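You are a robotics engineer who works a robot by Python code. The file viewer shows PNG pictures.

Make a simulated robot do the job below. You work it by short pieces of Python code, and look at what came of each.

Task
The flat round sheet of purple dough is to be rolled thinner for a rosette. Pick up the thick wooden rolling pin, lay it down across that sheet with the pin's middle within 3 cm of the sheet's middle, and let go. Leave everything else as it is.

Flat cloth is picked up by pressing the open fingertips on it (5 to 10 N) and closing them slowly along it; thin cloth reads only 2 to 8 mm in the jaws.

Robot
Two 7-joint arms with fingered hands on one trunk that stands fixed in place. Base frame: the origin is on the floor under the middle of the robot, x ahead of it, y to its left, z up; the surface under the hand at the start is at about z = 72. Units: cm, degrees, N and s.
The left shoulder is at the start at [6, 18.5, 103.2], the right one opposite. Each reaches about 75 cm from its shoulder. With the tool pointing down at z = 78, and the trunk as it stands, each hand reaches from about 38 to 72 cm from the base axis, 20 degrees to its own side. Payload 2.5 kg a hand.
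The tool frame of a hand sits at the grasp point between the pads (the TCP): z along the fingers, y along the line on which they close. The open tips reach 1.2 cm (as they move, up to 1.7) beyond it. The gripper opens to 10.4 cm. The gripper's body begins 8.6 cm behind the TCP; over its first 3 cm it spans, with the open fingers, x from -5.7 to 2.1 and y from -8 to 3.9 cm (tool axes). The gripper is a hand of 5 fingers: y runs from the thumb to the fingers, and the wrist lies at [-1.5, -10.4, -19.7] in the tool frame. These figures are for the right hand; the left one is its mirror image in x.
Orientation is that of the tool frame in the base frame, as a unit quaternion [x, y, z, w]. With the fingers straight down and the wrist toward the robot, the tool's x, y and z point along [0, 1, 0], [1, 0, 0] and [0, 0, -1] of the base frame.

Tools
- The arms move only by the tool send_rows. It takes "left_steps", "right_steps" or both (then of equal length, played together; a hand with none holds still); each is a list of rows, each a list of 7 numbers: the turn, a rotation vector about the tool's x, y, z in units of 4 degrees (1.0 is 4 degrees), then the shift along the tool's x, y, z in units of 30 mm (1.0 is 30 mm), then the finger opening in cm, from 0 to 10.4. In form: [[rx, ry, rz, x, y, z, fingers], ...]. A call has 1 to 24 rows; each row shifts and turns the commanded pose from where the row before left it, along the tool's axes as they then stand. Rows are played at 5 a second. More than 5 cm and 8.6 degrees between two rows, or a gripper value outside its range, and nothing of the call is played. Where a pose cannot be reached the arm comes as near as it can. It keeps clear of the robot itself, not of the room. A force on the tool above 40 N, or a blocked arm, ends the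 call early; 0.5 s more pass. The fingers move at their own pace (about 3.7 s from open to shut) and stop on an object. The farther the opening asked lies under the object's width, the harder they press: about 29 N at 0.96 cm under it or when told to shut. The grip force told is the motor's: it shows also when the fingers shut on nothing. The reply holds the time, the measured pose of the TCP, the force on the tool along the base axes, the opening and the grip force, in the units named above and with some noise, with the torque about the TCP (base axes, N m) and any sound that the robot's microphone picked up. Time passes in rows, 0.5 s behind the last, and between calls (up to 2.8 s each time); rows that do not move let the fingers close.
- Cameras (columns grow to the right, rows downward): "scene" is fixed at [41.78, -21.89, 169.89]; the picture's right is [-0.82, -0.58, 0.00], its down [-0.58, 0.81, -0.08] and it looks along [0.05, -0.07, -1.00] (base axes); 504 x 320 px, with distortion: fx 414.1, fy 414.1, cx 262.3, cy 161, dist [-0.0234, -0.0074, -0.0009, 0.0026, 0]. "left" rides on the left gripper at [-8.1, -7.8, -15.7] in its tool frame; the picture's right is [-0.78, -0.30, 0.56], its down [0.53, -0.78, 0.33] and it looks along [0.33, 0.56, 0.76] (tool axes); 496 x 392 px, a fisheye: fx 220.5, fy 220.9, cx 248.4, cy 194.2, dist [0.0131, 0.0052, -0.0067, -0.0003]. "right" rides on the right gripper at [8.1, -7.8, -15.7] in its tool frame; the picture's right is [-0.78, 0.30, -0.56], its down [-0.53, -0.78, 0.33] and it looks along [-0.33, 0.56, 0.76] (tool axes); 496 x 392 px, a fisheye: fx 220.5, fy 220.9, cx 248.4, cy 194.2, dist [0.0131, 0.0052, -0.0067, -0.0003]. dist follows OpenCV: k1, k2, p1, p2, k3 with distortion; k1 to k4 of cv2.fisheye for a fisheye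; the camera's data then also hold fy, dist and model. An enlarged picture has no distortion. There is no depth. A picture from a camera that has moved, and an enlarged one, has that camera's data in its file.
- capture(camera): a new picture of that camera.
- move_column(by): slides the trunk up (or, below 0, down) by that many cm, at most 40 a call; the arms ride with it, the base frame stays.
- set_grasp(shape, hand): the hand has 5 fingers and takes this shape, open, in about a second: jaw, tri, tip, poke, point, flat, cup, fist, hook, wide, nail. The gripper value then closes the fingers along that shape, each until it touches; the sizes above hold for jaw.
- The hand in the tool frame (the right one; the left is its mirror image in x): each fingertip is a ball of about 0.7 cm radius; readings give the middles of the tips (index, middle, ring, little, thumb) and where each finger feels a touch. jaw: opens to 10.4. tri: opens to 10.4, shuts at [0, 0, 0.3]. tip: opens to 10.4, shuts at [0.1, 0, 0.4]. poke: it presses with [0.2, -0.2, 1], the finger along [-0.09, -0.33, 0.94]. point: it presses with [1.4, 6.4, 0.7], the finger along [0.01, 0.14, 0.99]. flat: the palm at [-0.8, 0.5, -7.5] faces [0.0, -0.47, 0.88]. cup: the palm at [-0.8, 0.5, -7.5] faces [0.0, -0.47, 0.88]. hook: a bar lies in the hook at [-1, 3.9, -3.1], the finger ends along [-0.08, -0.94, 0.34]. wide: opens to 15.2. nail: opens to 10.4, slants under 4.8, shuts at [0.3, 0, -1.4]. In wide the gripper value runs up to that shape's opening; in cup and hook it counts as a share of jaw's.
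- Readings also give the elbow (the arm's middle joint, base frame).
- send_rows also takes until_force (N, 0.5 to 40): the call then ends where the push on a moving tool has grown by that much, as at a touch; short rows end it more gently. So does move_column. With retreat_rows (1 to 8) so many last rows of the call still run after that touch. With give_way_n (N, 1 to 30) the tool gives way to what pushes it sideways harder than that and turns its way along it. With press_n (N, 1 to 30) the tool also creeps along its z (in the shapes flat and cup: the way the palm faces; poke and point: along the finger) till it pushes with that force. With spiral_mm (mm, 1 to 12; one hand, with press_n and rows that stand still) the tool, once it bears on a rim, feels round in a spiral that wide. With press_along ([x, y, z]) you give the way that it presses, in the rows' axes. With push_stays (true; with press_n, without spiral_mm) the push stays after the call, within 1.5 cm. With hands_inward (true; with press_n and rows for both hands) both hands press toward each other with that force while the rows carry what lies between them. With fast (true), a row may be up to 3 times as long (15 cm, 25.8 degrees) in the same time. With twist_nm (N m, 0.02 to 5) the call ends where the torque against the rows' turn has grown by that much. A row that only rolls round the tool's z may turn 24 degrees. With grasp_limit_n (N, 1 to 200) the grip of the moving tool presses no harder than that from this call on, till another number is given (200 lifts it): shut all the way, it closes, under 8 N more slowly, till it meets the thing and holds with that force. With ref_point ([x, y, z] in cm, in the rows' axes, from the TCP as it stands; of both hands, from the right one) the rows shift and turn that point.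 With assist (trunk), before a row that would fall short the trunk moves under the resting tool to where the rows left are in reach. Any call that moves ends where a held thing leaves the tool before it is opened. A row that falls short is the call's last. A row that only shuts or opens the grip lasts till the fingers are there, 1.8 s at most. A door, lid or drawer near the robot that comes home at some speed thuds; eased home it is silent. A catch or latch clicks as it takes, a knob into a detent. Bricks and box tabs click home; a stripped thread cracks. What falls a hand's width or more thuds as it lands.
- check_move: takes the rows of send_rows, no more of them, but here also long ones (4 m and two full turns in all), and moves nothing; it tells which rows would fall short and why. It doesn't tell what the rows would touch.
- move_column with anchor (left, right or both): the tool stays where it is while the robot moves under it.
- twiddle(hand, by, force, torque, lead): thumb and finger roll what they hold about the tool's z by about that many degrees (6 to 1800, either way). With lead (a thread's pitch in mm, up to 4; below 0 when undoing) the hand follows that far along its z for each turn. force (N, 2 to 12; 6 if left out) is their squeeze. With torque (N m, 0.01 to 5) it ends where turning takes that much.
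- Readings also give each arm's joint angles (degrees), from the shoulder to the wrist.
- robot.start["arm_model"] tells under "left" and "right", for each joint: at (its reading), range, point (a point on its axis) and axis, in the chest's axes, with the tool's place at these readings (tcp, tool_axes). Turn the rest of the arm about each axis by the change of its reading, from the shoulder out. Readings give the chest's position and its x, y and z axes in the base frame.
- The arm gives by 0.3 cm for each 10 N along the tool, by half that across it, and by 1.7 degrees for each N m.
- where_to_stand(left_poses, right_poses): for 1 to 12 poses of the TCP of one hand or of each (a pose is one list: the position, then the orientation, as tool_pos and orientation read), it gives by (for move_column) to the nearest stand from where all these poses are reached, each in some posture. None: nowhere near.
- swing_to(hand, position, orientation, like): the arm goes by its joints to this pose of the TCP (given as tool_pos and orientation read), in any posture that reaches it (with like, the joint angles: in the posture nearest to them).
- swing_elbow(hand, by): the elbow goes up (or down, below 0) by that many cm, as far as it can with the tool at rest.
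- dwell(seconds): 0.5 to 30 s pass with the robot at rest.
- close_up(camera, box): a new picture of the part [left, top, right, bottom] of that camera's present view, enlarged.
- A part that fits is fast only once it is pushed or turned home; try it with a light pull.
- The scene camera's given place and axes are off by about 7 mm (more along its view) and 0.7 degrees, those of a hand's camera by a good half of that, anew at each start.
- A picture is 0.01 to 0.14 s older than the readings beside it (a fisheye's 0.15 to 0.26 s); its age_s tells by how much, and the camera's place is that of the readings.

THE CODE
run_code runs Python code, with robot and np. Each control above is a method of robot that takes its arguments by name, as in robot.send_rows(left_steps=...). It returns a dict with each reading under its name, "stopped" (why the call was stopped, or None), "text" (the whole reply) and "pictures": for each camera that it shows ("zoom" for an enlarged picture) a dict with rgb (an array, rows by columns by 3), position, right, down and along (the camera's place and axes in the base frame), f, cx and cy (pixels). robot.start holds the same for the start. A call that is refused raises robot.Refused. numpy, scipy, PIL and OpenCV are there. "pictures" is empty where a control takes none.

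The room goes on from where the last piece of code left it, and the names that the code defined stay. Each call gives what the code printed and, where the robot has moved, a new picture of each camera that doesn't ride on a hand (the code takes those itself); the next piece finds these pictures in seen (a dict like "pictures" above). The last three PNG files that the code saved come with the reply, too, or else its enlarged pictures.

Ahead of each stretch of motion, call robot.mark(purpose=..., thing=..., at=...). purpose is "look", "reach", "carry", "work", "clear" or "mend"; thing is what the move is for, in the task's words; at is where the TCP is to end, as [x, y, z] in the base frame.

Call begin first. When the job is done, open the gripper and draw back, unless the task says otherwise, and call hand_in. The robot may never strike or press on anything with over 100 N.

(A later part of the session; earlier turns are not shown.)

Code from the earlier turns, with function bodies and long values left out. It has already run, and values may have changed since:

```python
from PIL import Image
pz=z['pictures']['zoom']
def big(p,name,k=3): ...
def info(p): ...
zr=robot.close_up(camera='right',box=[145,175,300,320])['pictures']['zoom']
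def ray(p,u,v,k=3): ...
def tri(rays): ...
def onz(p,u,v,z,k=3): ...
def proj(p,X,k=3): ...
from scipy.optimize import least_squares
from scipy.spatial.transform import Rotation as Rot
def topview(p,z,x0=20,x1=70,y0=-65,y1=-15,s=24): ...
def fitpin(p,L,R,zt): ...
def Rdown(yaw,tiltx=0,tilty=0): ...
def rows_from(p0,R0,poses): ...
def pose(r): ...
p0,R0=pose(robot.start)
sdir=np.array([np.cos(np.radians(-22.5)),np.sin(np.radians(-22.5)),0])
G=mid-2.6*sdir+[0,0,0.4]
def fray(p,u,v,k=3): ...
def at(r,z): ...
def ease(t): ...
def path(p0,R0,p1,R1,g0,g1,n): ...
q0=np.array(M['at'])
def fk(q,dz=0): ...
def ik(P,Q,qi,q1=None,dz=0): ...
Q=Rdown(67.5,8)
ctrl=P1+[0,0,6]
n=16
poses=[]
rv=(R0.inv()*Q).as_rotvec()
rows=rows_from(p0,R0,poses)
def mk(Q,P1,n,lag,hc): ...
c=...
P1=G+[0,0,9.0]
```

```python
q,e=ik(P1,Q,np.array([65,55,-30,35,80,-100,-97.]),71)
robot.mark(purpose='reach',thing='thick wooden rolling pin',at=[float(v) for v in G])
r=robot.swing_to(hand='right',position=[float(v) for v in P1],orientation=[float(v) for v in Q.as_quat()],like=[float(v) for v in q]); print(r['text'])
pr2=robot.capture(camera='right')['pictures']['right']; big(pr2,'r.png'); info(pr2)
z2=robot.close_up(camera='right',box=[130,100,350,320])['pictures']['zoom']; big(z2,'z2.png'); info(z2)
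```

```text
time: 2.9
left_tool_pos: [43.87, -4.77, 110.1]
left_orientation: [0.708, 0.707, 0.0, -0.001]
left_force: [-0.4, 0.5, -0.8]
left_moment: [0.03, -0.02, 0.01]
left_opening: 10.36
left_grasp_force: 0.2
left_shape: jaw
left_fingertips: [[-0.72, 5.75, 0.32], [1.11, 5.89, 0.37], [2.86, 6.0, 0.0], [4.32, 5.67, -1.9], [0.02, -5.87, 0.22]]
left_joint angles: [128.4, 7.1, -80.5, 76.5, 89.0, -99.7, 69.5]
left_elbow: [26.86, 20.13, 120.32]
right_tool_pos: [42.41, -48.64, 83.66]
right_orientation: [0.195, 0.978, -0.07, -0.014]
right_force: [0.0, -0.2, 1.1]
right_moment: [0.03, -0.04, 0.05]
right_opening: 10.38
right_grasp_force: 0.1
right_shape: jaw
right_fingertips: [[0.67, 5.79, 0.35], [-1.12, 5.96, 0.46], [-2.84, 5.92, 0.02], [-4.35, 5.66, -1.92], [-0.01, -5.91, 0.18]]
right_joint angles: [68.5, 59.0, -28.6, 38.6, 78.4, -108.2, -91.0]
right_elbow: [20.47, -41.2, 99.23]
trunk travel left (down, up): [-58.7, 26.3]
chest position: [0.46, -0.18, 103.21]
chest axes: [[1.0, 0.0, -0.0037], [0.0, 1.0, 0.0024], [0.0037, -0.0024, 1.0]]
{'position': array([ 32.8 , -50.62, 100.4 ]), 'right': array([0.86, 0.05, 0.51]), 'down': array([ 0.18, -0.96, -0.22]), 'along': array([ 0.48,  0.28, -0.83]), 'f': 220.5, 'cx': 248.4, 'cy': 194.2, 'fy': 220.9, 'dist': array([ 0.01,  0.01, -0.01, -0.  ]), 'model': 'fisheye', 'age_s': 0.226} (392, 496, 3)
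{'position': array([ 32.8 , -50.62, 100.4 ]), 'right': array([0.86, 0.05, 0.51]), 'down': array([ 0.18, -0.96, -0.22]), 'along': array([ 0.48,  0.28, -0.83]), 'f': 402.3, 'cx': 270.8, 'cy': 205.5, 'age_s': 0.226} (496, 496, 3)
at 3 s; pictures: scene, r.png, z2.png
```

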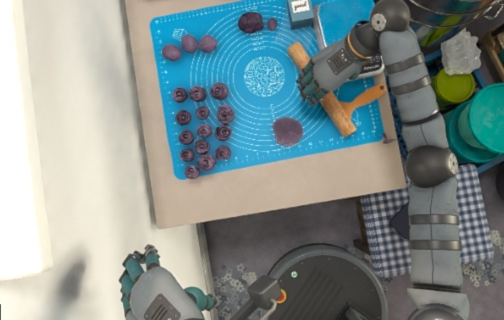

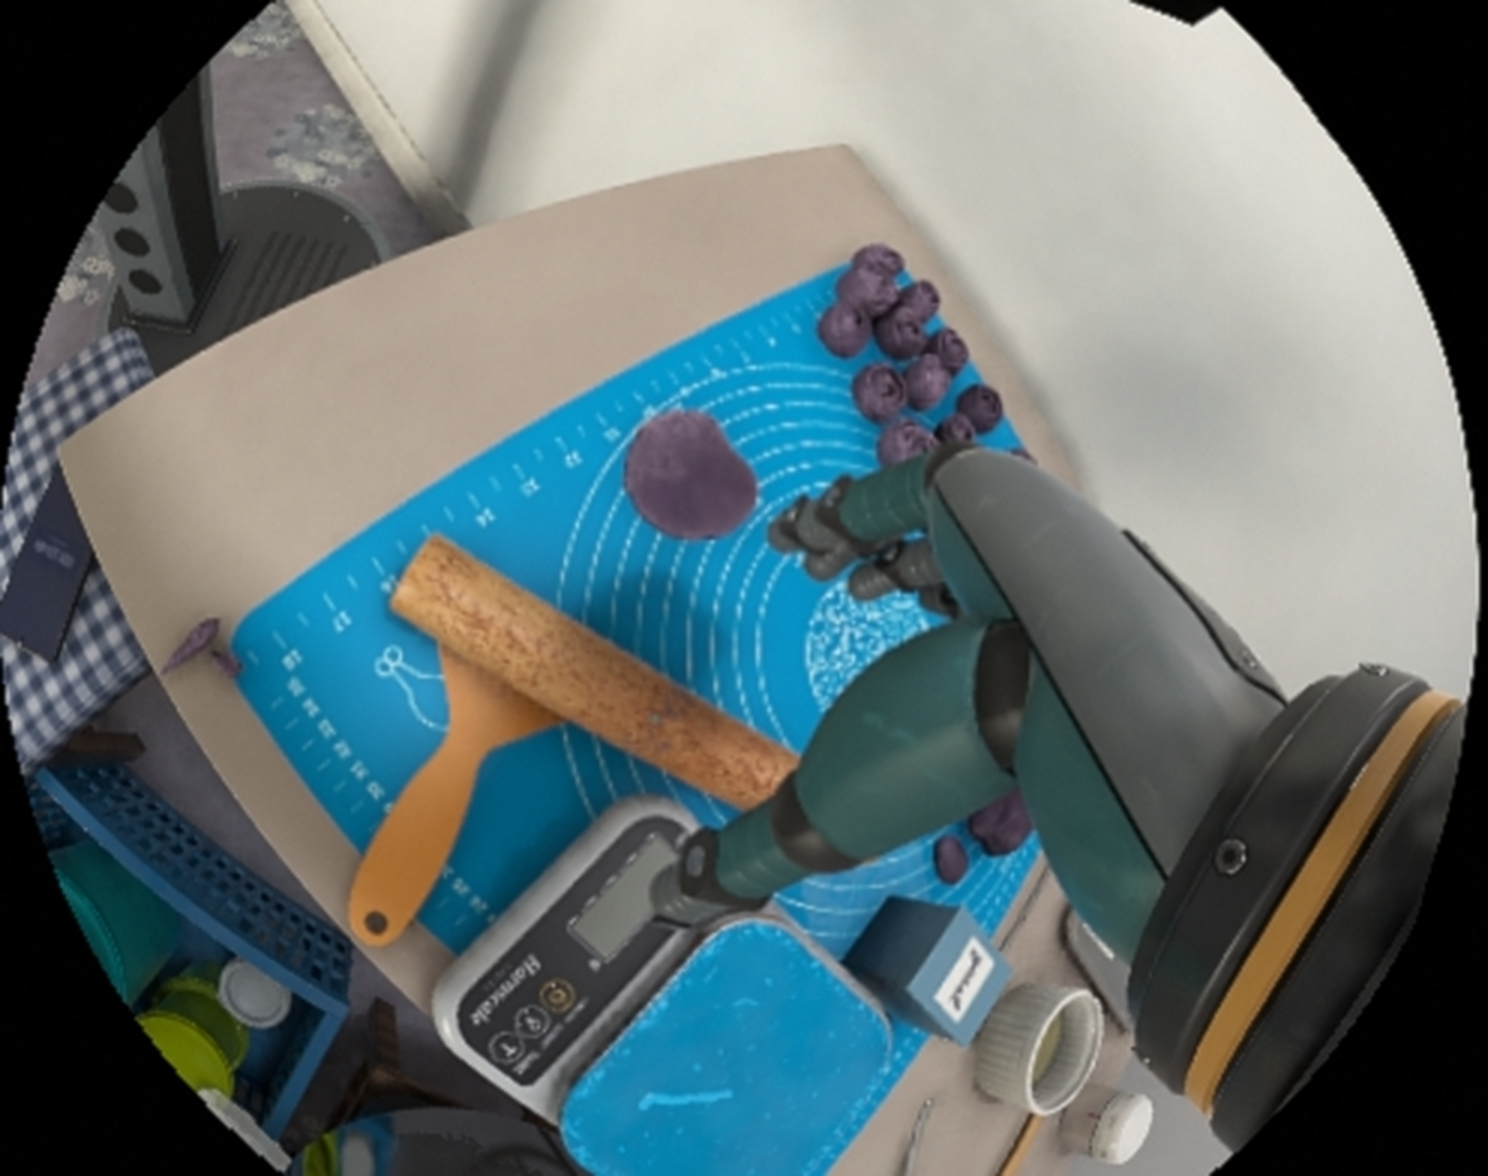

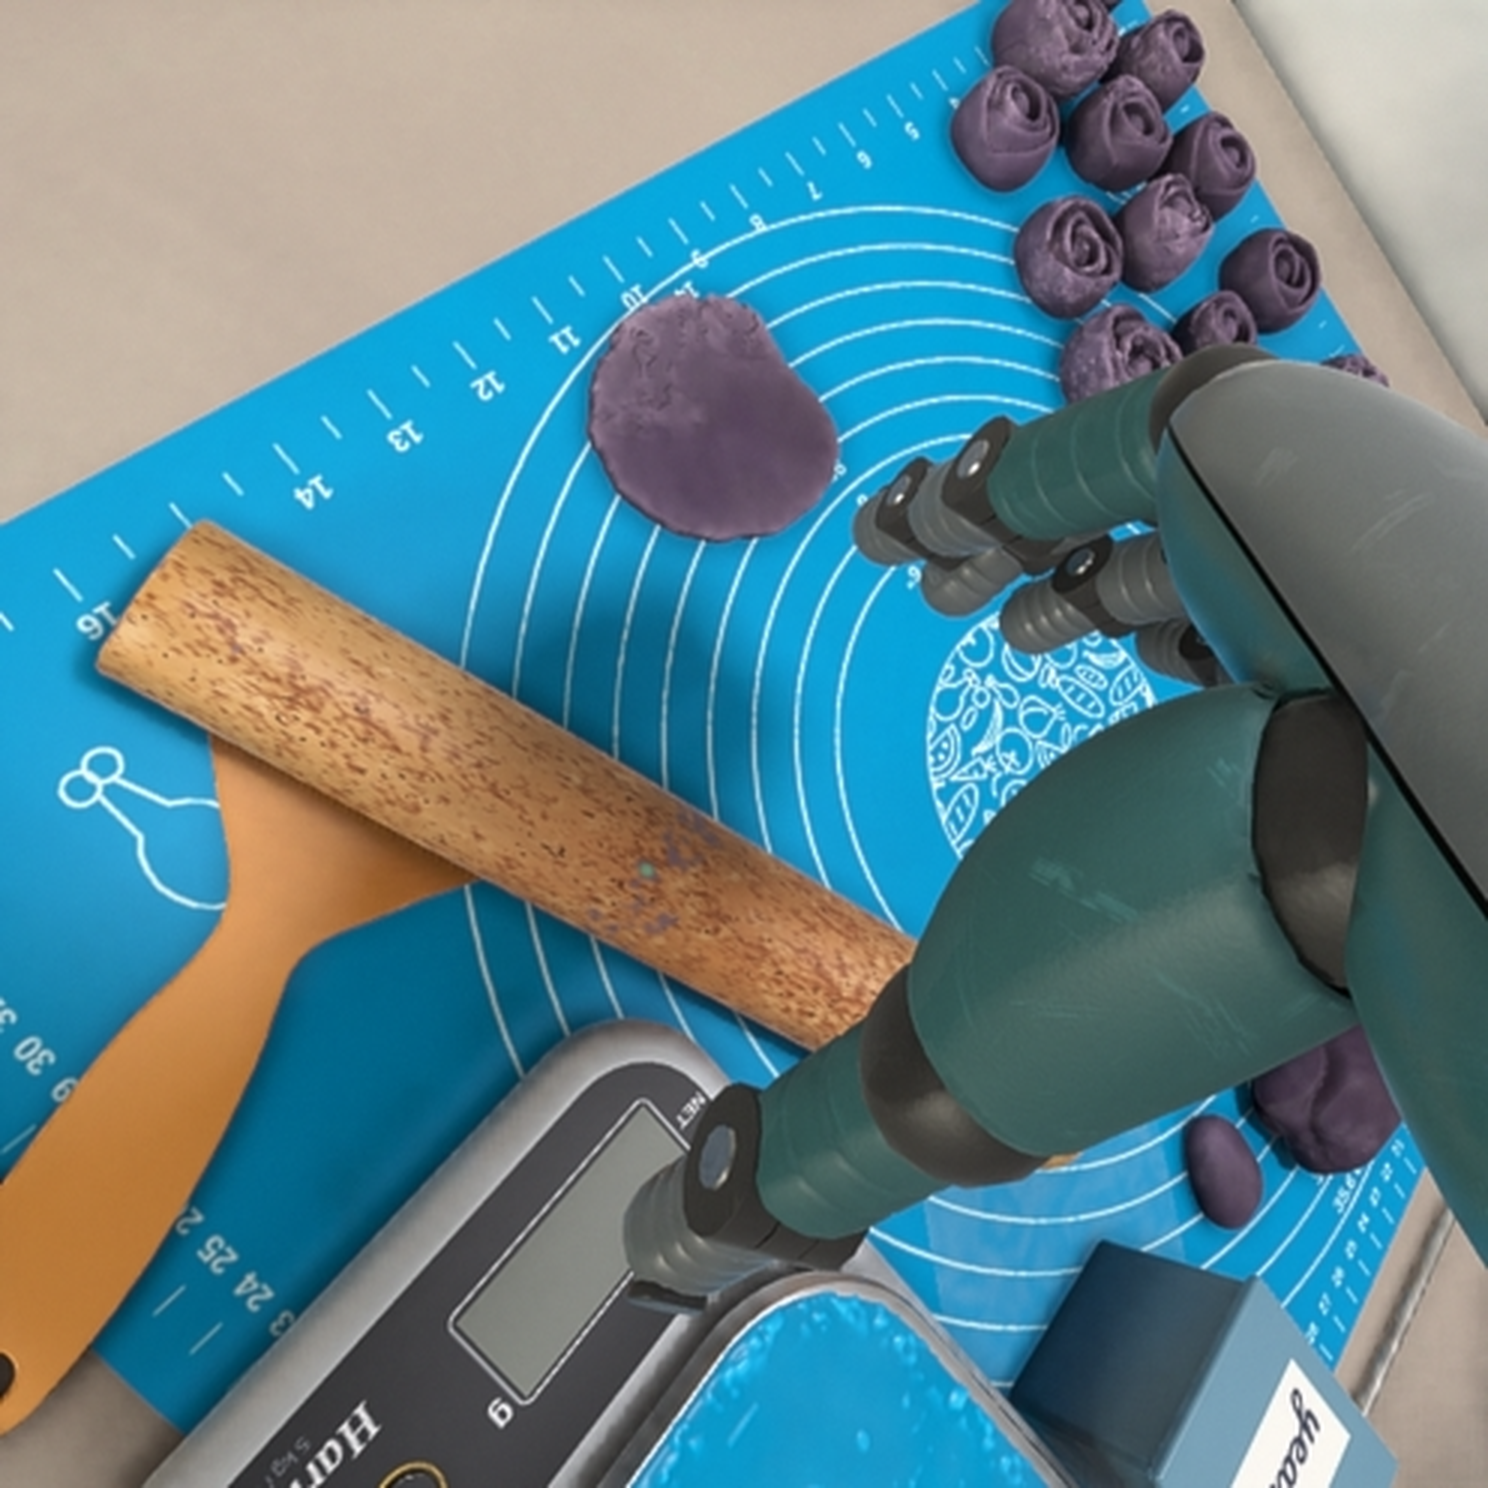

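```python
zs2=robot.close_up(camera='scene',box=[225,40,405,170])['pictures']['zoom']
zr3=robot.close_up(camera='right',box=[130,100,350,320]); z3=zr3['pictures']['zoom']; info(z3); print(zr3.get('right_tool_pos'))
# mat features: view1 (zr), view2 (z2), scene (pz)
Fm={'7':((118,15),(814,190),None),'8':((148,120),(758,222),None),'9':((181,226),(699,259),None),'11':((247,443),(565,340),(442,924)),'12':((284,556),(488,386),(527,907)),'13':((317,672),(405,437),(611,890)),'14':((353,787),(314,492),(694,873)),
'6':((625,160),(914,578),(220,603)),'dr':((562,1050),(103,767),(899,751)),'dr2':((572,1073),(81,789),(914,745)),'box':((1205,305),(1099,1242),None),'box2':((1265,457),(1010,1396),None),'lemon':((872,172),None,(231,363)),'17':((467,1150),None,(944,825))}
Fo={'green':((860,621),(647,871),None),'lcd2':((1000,682),(643,1100),(724,362))}
def adj(p,e):
    A=np.stack([p['right'],p['down'],p['along']],1); B=A@Rot.from_rotvec(np.radians(e[3:6])).as_matrix()
    o=dict(p); o['position']=p['position']+A@e[:3]; o['right'],o['down'],o['along']=B.T; return o
def res(x):
    cams=[adj(zr,x[:6]),adj(z2,x[:6]),adj(pz,x[6:12])]; out=[*(x[:3]/.25),*(x[3:6]/.25),*(x[6:9]/[.4,.4,.8]),*(x[9:12]/.45)]
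    k=13
    for D,m in ((Fm,2),(Fo,3)):
        for n,uvs in D.items():
            X=np.array([*x[k:k+2],x[12]]) if m==2 else x[k:k+3]; k+=m
            for c,uv in zip(cams,uvs):
                if uv: out+=list((np.array(proj(c,X))-uv)/2.5)
    return np.array(out)
x0=[0]*12+[72.5]
for n,u in Fm.items(): x0+=list(onz(zr,*u[0],72.5)[:2])
for n,u in Fo.items(): x0+=list(onz(zr,*u[0],75))
S=least_squares(res,x0); x=S.x; sd=np.sqrt(np.diag(np.linalg.inv(S.jac.T@S.jac)))
print(x[:13],sd[:13],np.sqrt(np.mean(S.fun**2)),x[-6:])
for n,u in Fm.items():
    if u[1]: print(n,*tri([ray(zr,*u[0]),ray(z2,*u[1])]))
zt=x[12]; eh=x[:6]; es=x[6:12]
print(fitpin(adj(zr,eh),[(420,900),(610,712),(737,592),(925,412),(1060,283)],[(535,1033),(790,760),(885,657),(935,603),(1150,365)],zt))
print(fitpin(adj(z2,eh),[(215,523),(462,667),(665,790),(805,875),(900,932)],[(105,675),(212,735),(470,877),(662,972),(800,1045)],zt))
Image.fromarray(topview(adj(z2,eh),zt)).save('t1.png')
Image.fromarray(topview(adj(z2,eh),zt+1.8)).save('t2.png')
big(zs2,'t3.png')
```

```text
{'position': array([ 32.8 , -50.62, 100.4 ]), 'right': array([0.86, 0.05, 0.51]), 'down': array([ 0.18, -0.96, -0.22]), 'along': array([ 0.48,  0.28, -0.83]), 'f': 402.3, 'cx': 270.8, 'cy': 205.5, 'age_s': 0.226} (496, 496, 3)
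None
[ 0.09  0.12  0.05 -0.09 -0.18 -0.04 -0.02  0.22 -0.37 -0.44 -0.1   0.27
 72.78] [0.16 0.13 0.21 0.16 0.16 0.21 0.35 0.35 0.43 0.21 0.21 0.25 0.3 ] 0.48778645604724324 [ 42.83 -48.91  76.29  43.6  -53.5   75.29]
7 [ 47.82 -28.16  73.09] [0.12, 0.12]
8 [ 46.03 -29.96  73.09] [0.11, 0.11]
9 [ 44.31 -31.78  73.04] [0.11, 0.11]
11 [ 40.84 -35.4   72.98] [0.11, 0.11]
12 [ 39.07 -37.27  73.06] [0.12, 0.12]
13 [ 37.31 -39.08  72.99] [0.08, 0.08]
14 [ 35.59 -40.89  72.99] [0.09, 0.09]
6 [ 51.87 -39.53  72.92] [0.08, 0.08]
dr [ 32.68 -47.42  73.06] [0.09, 0.09]
dr2 [ 32.38 -47.87  72.94] [0.08, 0.08]
box [ 58.85 -57.52  72.71] [0.15, 0.15]
box2 [ 54.77 -60.51  73.71] [0.06, 0.06]
(array([-45.28, -53.56,   1.77]), array([-0.02,  0.05,  0.01, -0.01, -0.03, -0.02,  0.03,  0.03,  0.03,
       -0.06]))
(array([-45.26, -53.55,   1.76]), array([-0.01,  0.05,  0.01, -0.02, -0.03, -0.03,  0.02,  0.1 , -0.04,
       -0.05]))
at 3 s; pictures: t1.png, t2.png, t3.png
```

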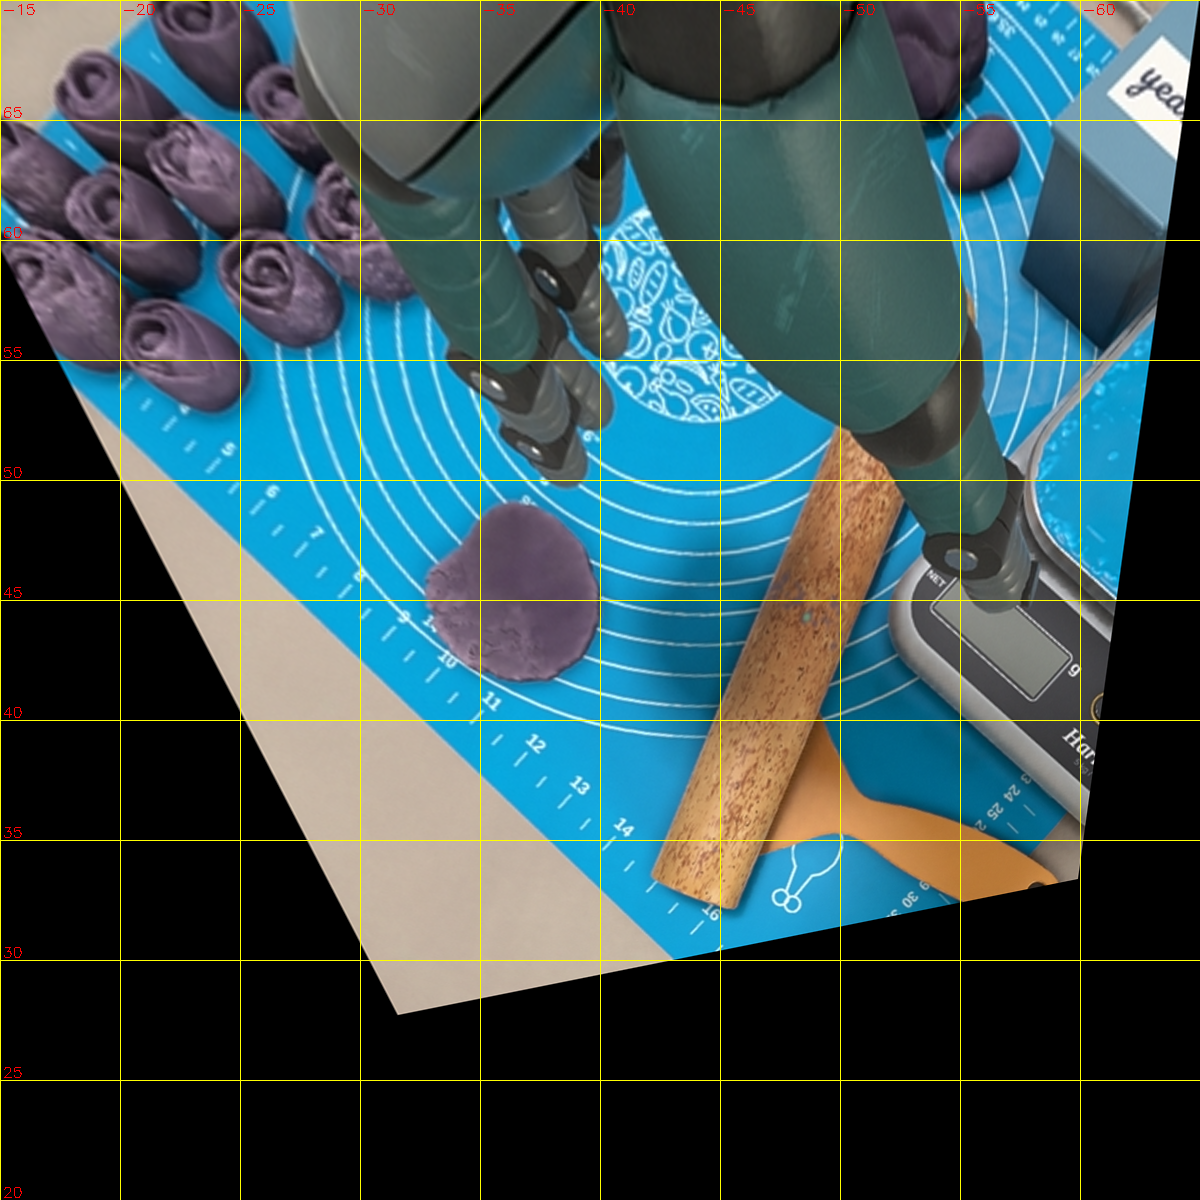

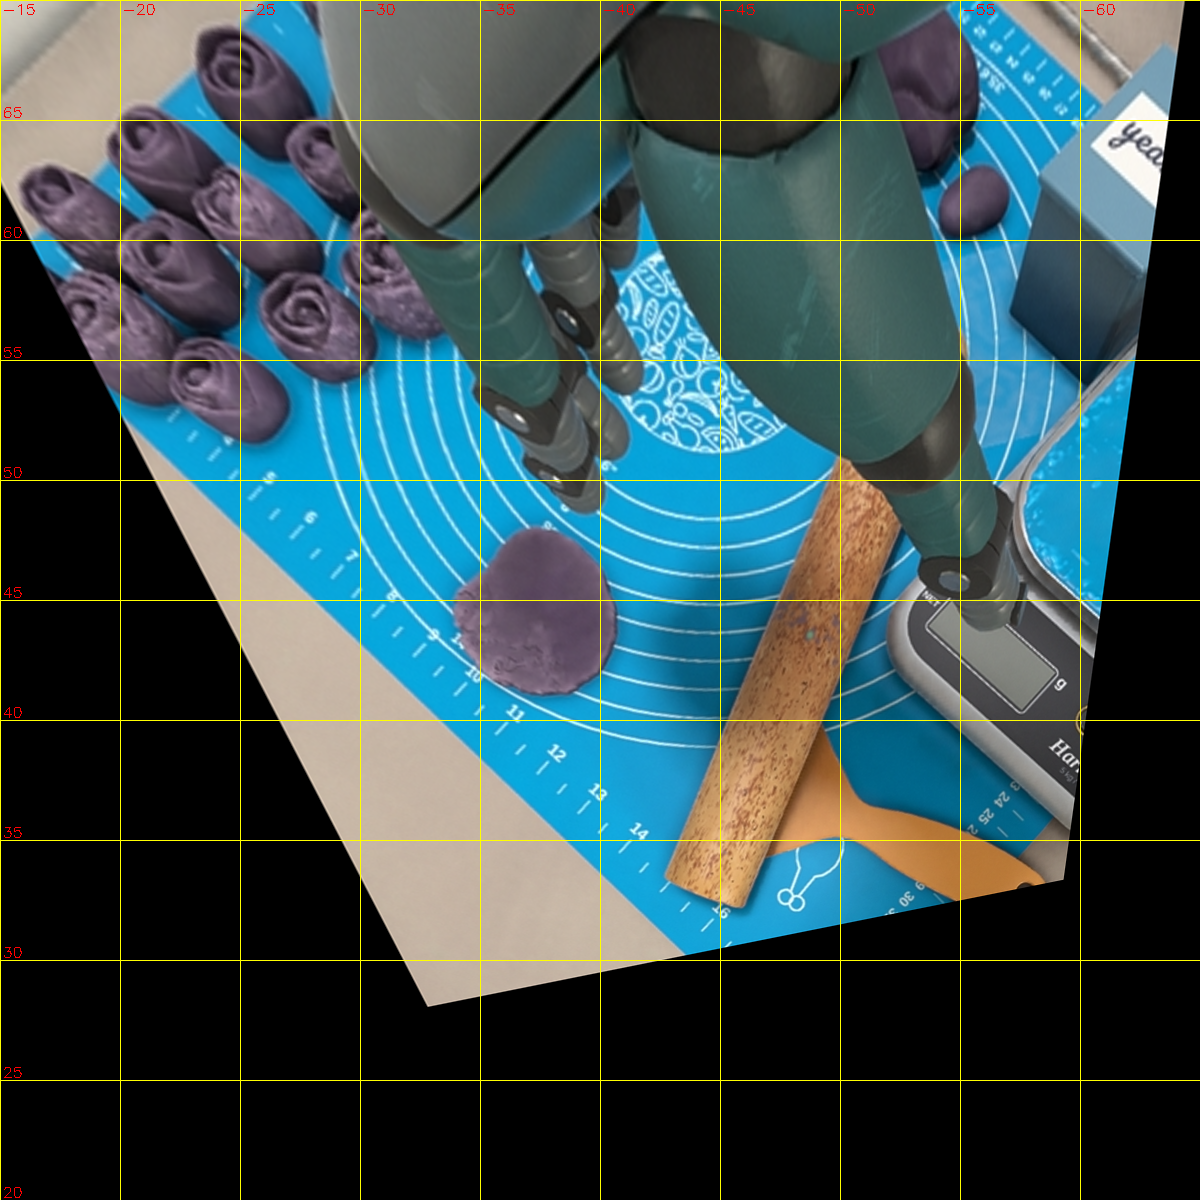

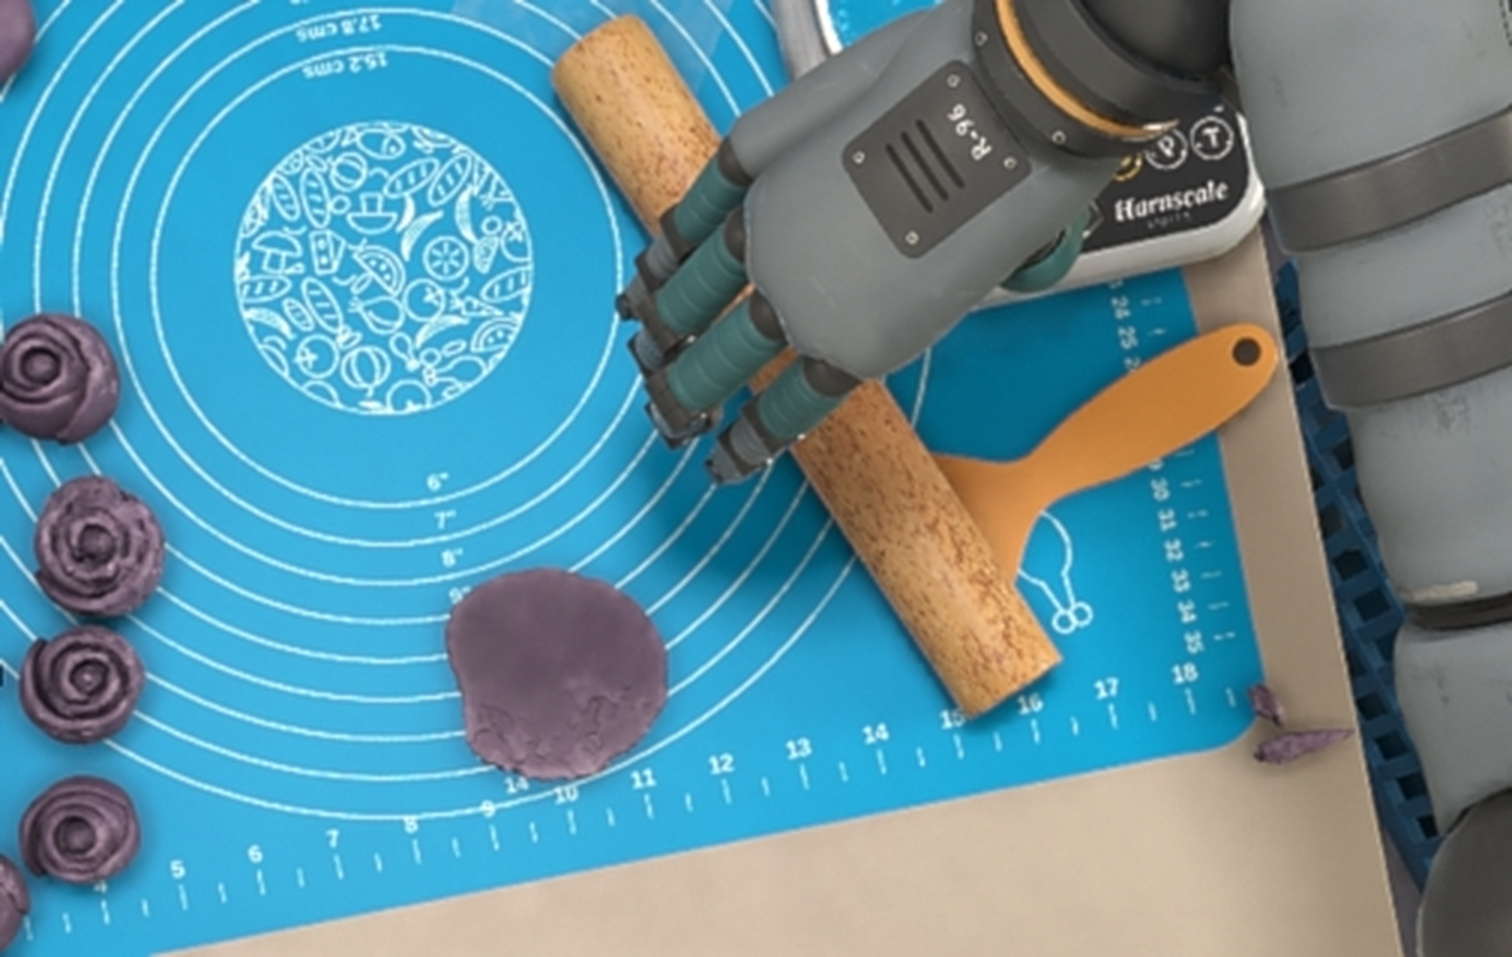

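```python
mid=np.array([44.3,-49.12,74.55]); tdir=np.array([sdir[1],-sdir[0],0])
G=mid-2.6*sdir-0.12*tdir; G[2]=75.25
pc,Rc=pose(r)
n=16; poses=[(a,b,max(5.4,10.4-0.65*(i+1))) for i,(a,b,g) in enumerate(path(pc,Rc,G,Q,0,0,n))]
rows=rows_from(pc,Rc,poses)
sheet=np.array([45.25,-36.55,73.1])
Gp=sheet-2.6*sdir; Gp[2]=75.4
c=robot.check_move(right_steps=rows_from(pc,Rc,poses+[(G+[0,0,2],Q,3),(G+[0,0,5],Q,3),((G+Gp)/2+[0,0,6],Q,3),(Gp+[0,0,3],Q,3),(Gp,Q,3)]))['text']; print(G,c)
if c.startswith('every'):
    robot.mark(purpose='reach',thing='thick wooden rolling pin',at=[float(v) for v in G])
    r=robot.send_rows(right_steps=rows,until_force=5); print(r['text'])
    z4=robot.close_up(camera='right',box=[130,100,350,320])['pictures']['zoom']; big(z4,'z2.png',2)
    big(robot.close_up(camera='scene',box=[225,40,405,170])['pictures']['zoom'],'t3.png',2)
```

```text
[ 41.94 -48.01  75.25] every row is in reach
right fingertips at the last pose, as now bent (base frame): [[44.3, -29.7, 74.4], [45.9, -30.3, 74.3], [47.5, -30.9, 74.7], [48.9, -31.4, 76.6], [40.5, -40.7, 76.1]]
time: 8.3
left_tool_pos: [43.87, -4.76, 110.09]
left_orientation: [0.708, 0.707, 0.0, -0.001]
left_force: [-0.3, -0.1, 0.3]
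left_moment: [-0.02, 0.0, -0.02]
left_opening: 10.36
left_grasp_force: 0.0
left_shape: jaw
left_fingertips: [[-0.72, 5.75, 0.32], [1.11, 5.89, 0.37], [2.86, 6.0, 0.0], [4.32, 5.67, -1.9], [0.02, -5.87, 0.22]]
left_joint angles: [128.3, 7.1, -80.5, 76.7, 88.9, -99.6, 69.6]
left_elbow: [26.86, 20.13, 120.32]
right_tool_pos: [41.73, -47.75, 75.37]
right_orientation: [0.194, 0.979, -0.067, -0.014]
right_force: [0.0, 0.0, -0.3]
right_moment: [-0.01, 0.01, 0.01]
right_opening: 5.41
right_grasp_force: 0.1
right_shape: jaw
right_fingertips: [[0.73, 3.49, 0.43], [-1.12, 3.41, 0.39], [-2.72, 3.41, 0.0], [-4.2, 3.69, -1.22], [0.01, -3.46, 0.27]]
right_joint angles: [51.4, 60.0, -27.4, 42.9, 86.4, -96.5, -93.3]
right_elbow: [18.3, -41.12, 95.76]
right joints allow a turn about the tool's z of: [230.0, -10.0]
trunk travel left (down, up): [-58.7, 26.3]
chest position: [0.33, -0.24, 103.21]
chest axes: [[1.0, 0.0, -0.0036], [0.0, 1.0, 0.0024], [0.0036, -0.0024, 1.0]]
at 8 s; pictures: scene, z2.png, t3.png
```

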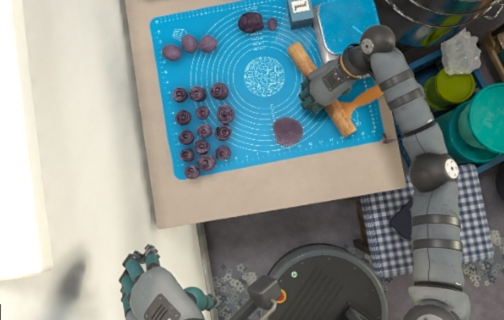

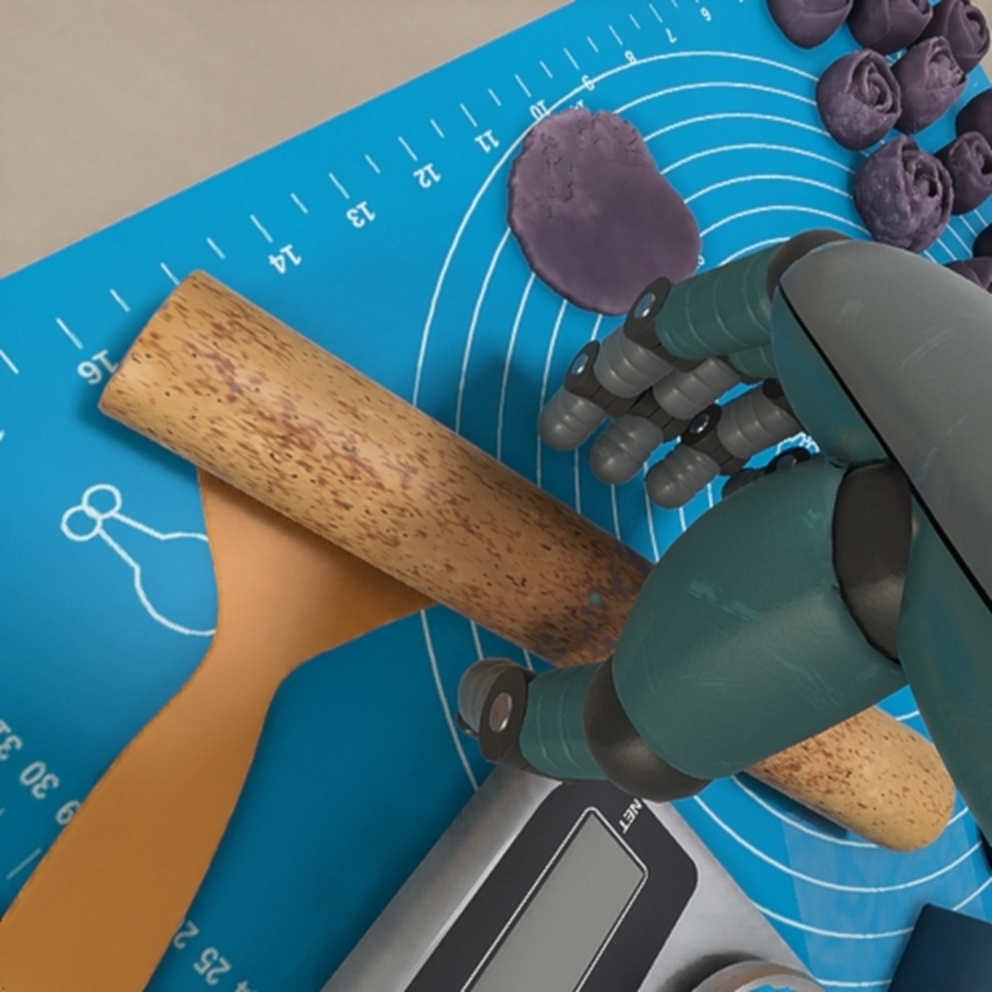

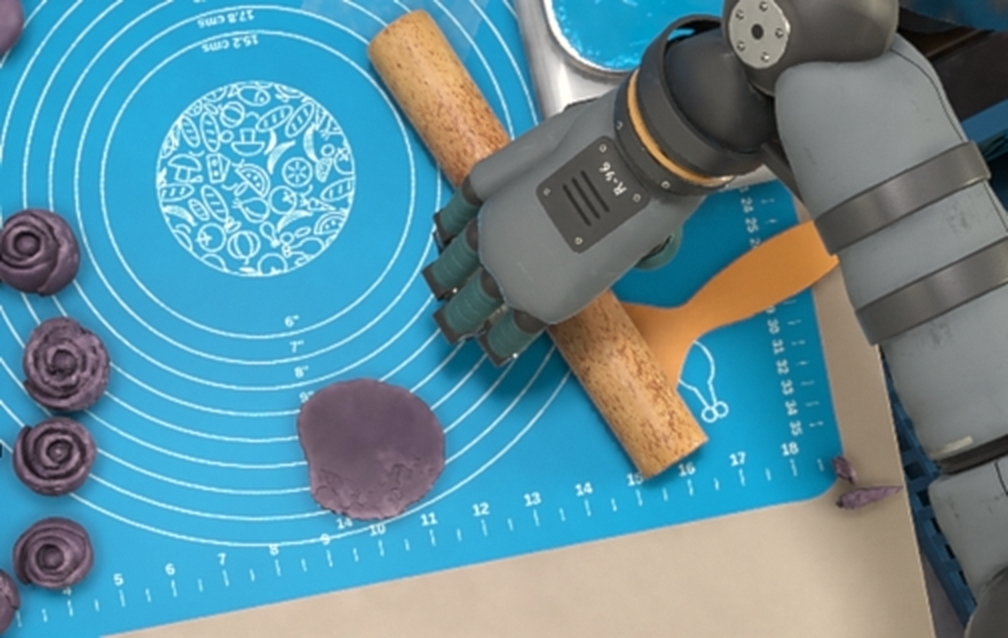

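```python
pc,Rc=pose(r)
G=mid-2.6*sdir-0.03*tdir; G[2]=74.55
rows=rows_from(pc,Rc,[(pc+(G-pc)*e,Rc,g) for e,g in ((.4,5.4),(.75,5.0),(1,4.6))])
robot.mark(purpose='reach',thing='thick wooden rolling pin',at=[float(v) for v in G])
r=robot.send_rows(right_steps=rows,until_force=3)
def show(r): print('\n'.join(l for l in r['text'].split('\n') if not l.startswith(('left','chest','trunk'))),'\n')
show(r)
if not r['stopped']:
    r=robot.send_rows(right_steps=[[0]*6+[g] for g in (4.2,3.8,3.4,3.0,2.6,2.6)],grasp_limit_n=18); show(r)
z4=robot.close_up(camera='right',box=[130,100,350,320])['pictures']['zoom']; big(z4,'z2.png',2)
```

```text
time: 9.4
right_tool_pos: [41.96, -47.99, 74.52]
right_orientation: [0.196, 0.978, -0.066, -0.013]
right_force: [-0.8, -0.6, 0.3]
right_moment: [0.01, 0.01, 0.02]
right_opening: 4.19
right_grasp_force: 0.1
right_shape: jaw
right_fingertips: [[0.61, 2.65, 0.41], [-1.1, 3.0, 0.43], [-2.68, 3.17, 0.01], [-4.33, 3.22, -1.14], [0.08, -2.49, 0.34]]
right_joint angles: [53.1, 58.5, -28.1, 38.9, 85.1, -96.0, -95.8]
right_elbow: [18.98, -41.02, 95.84]
right joints allow a turn about the tool's z of: [170.0, -10.0] 

time: 11.1
right_tool_pos: [41.95, -47.99, 74.56]
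right_orientation: [0.196, 0.978, -0.066, -0.013]
right_force: [-1.0, 0.3, 0.9]
right_mean force: [0.08, 0.11, 0.31]
right_moment: [0.0, -0.01, 0.05]
right_opening: 3.08
right_grasp_force: 17.1
right_shape: jaw
right_fingertips: [[0.59, 2.28, 0.36], [-1.16, 2.35, 0.29], [-2.74, 2.25, 0.0], [-4.32, 2.13, -1.18], [0.03, -2.12, 0.16]]
right_touch: [[0.56, 1.86, 0.31], [-1.11, 1.94, 0.37], [-2.75, 1.76, 0.21], -, [0.0, -1.62, 0.36]]
right_joint angles: [53.1, 58.5, -28.1, 38.9, 85.1, -96.1, -95.8]
right_elbow: [18.98, -41.02, 95.84]
right joints allow a turn about the tool's z of: [170.0, -10.0]
at 11 s; pictures: scene, z2.png
```

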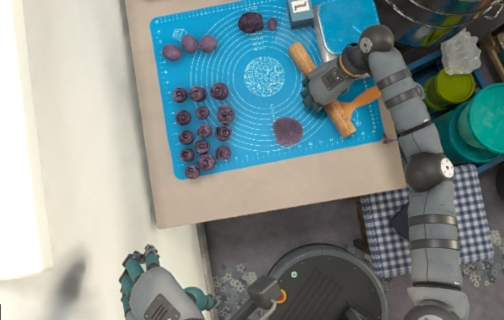

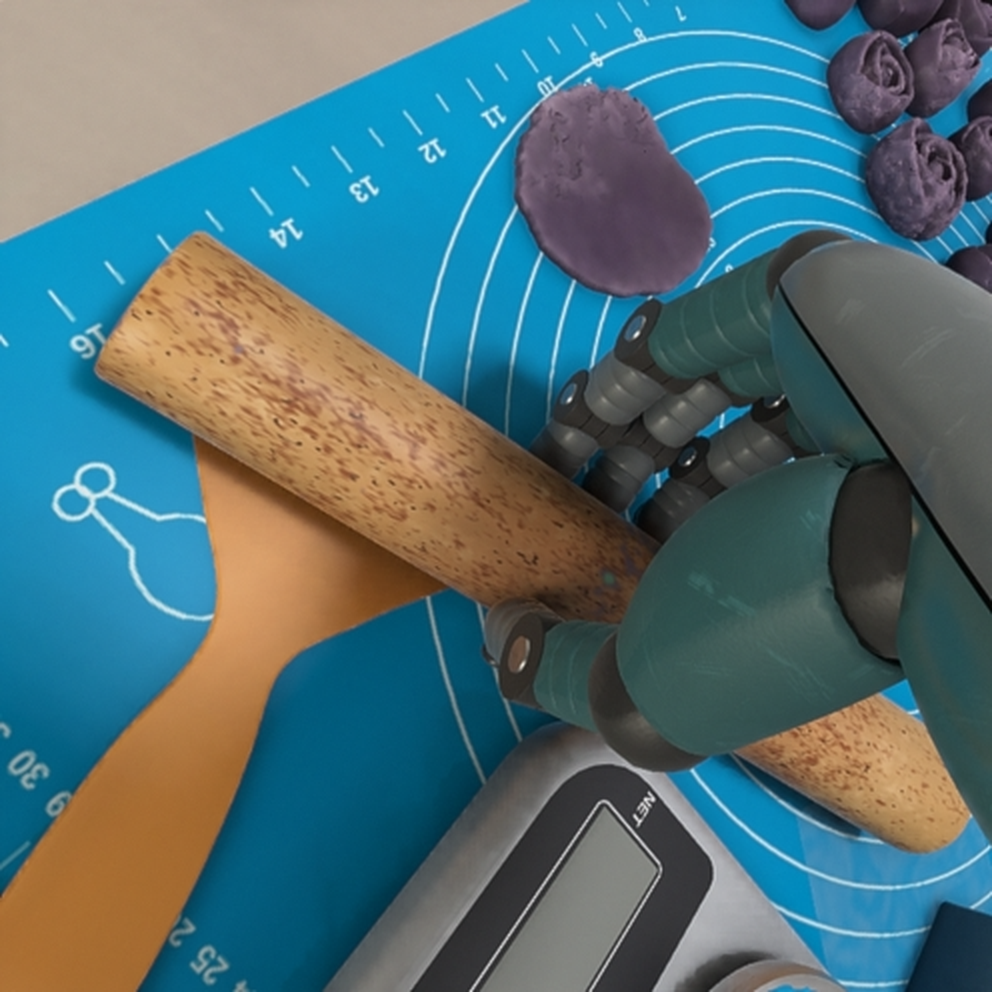

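```python
zg=z4
pc,Rc=pose(r); Pg=pc.copy()
Gp=pc+[*(sheet-mid)[:2],0]
B=[pc,pc+[0,0,8],Gp+[0,0,6.5],Gp+[0,0,2.2]]
n=16; poses=[]
for i in range(1,n+1):
    e=ease(i/n); poses.append(((1-e)**3*B[0]+3*e*(1-e)**2*B[1]+3*e*e*(1-e)*B[2]+e**3*B[3],Rc,2.6))
rows=rows_from(pc,Rc,poses)
c=robot.check_move(right_steps=rows)['text']; print(Gp,c)
if c.startswith('every'):
    robot.mark(purpose='carry',thing='thick wooden rolling pin',at=[float(v) for v in Gp+[0,0,.3]])
    r=robot.send_rows(right_steps=rows); show(r)
    z5=robot.close_up(camera='right',box=[130,100,350,320])['pictures']['zoom']; big(z5,'z2.png',2)
    zs5=robot.close_up(camera='scene',box=[225,50,405,180])['pictures']['zoom']; big(zs5,'t3.png',3)
    zl5=robot.close_up(camera='left',box=[400,130,490,240])['pictures']['zoom']; big(zl5,'zl.png',2)
```

```text
[ 42.9  -35.42  74.56] every row is in reach
right fingertips at the last pose, as now bent (base frame): [[43.2, -33.2, 75.9], [44.8, -33.7, 76.0], [46.3, -34.4, 76.3], [47.7, -35.1, 77.5], [42.1, -37.4, 76.7]]
time: 12.6
right_tool_pos: [42.21, -45.39, 79.43]
right_orientation: [0.195, 0.978, -0.068, -0.014]
right_force: [0.0, 1.3, 0.1]
right_moment: [-0.01, 0.0, 0.03]
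right_opening: 2.43
right_grasp_force: 0.0
right_shape: jaw
right_fingertips: [[0.59, 1.86, 0.41], [-1.13, 2.08, 0.38], [-2.68, 2.05, 0.01], [-4.33, 2.21, -1.22], [0.03, -1.88, 0.37]]
right_joint angles: [50.9, 62.4, -25.2, 54.6, 88.2, -99.6, -83.0]
right_elbow: [17.48, -42.0, 96.39]
right joints allow a turn about the tool's z of: [200.0, -30.0]
stopped in row 6 (right hand): the held thing left the tool; the commanded pose is now the measured one
at 13 s; pictures: scene, z2.png, t3.png, zl.png
```

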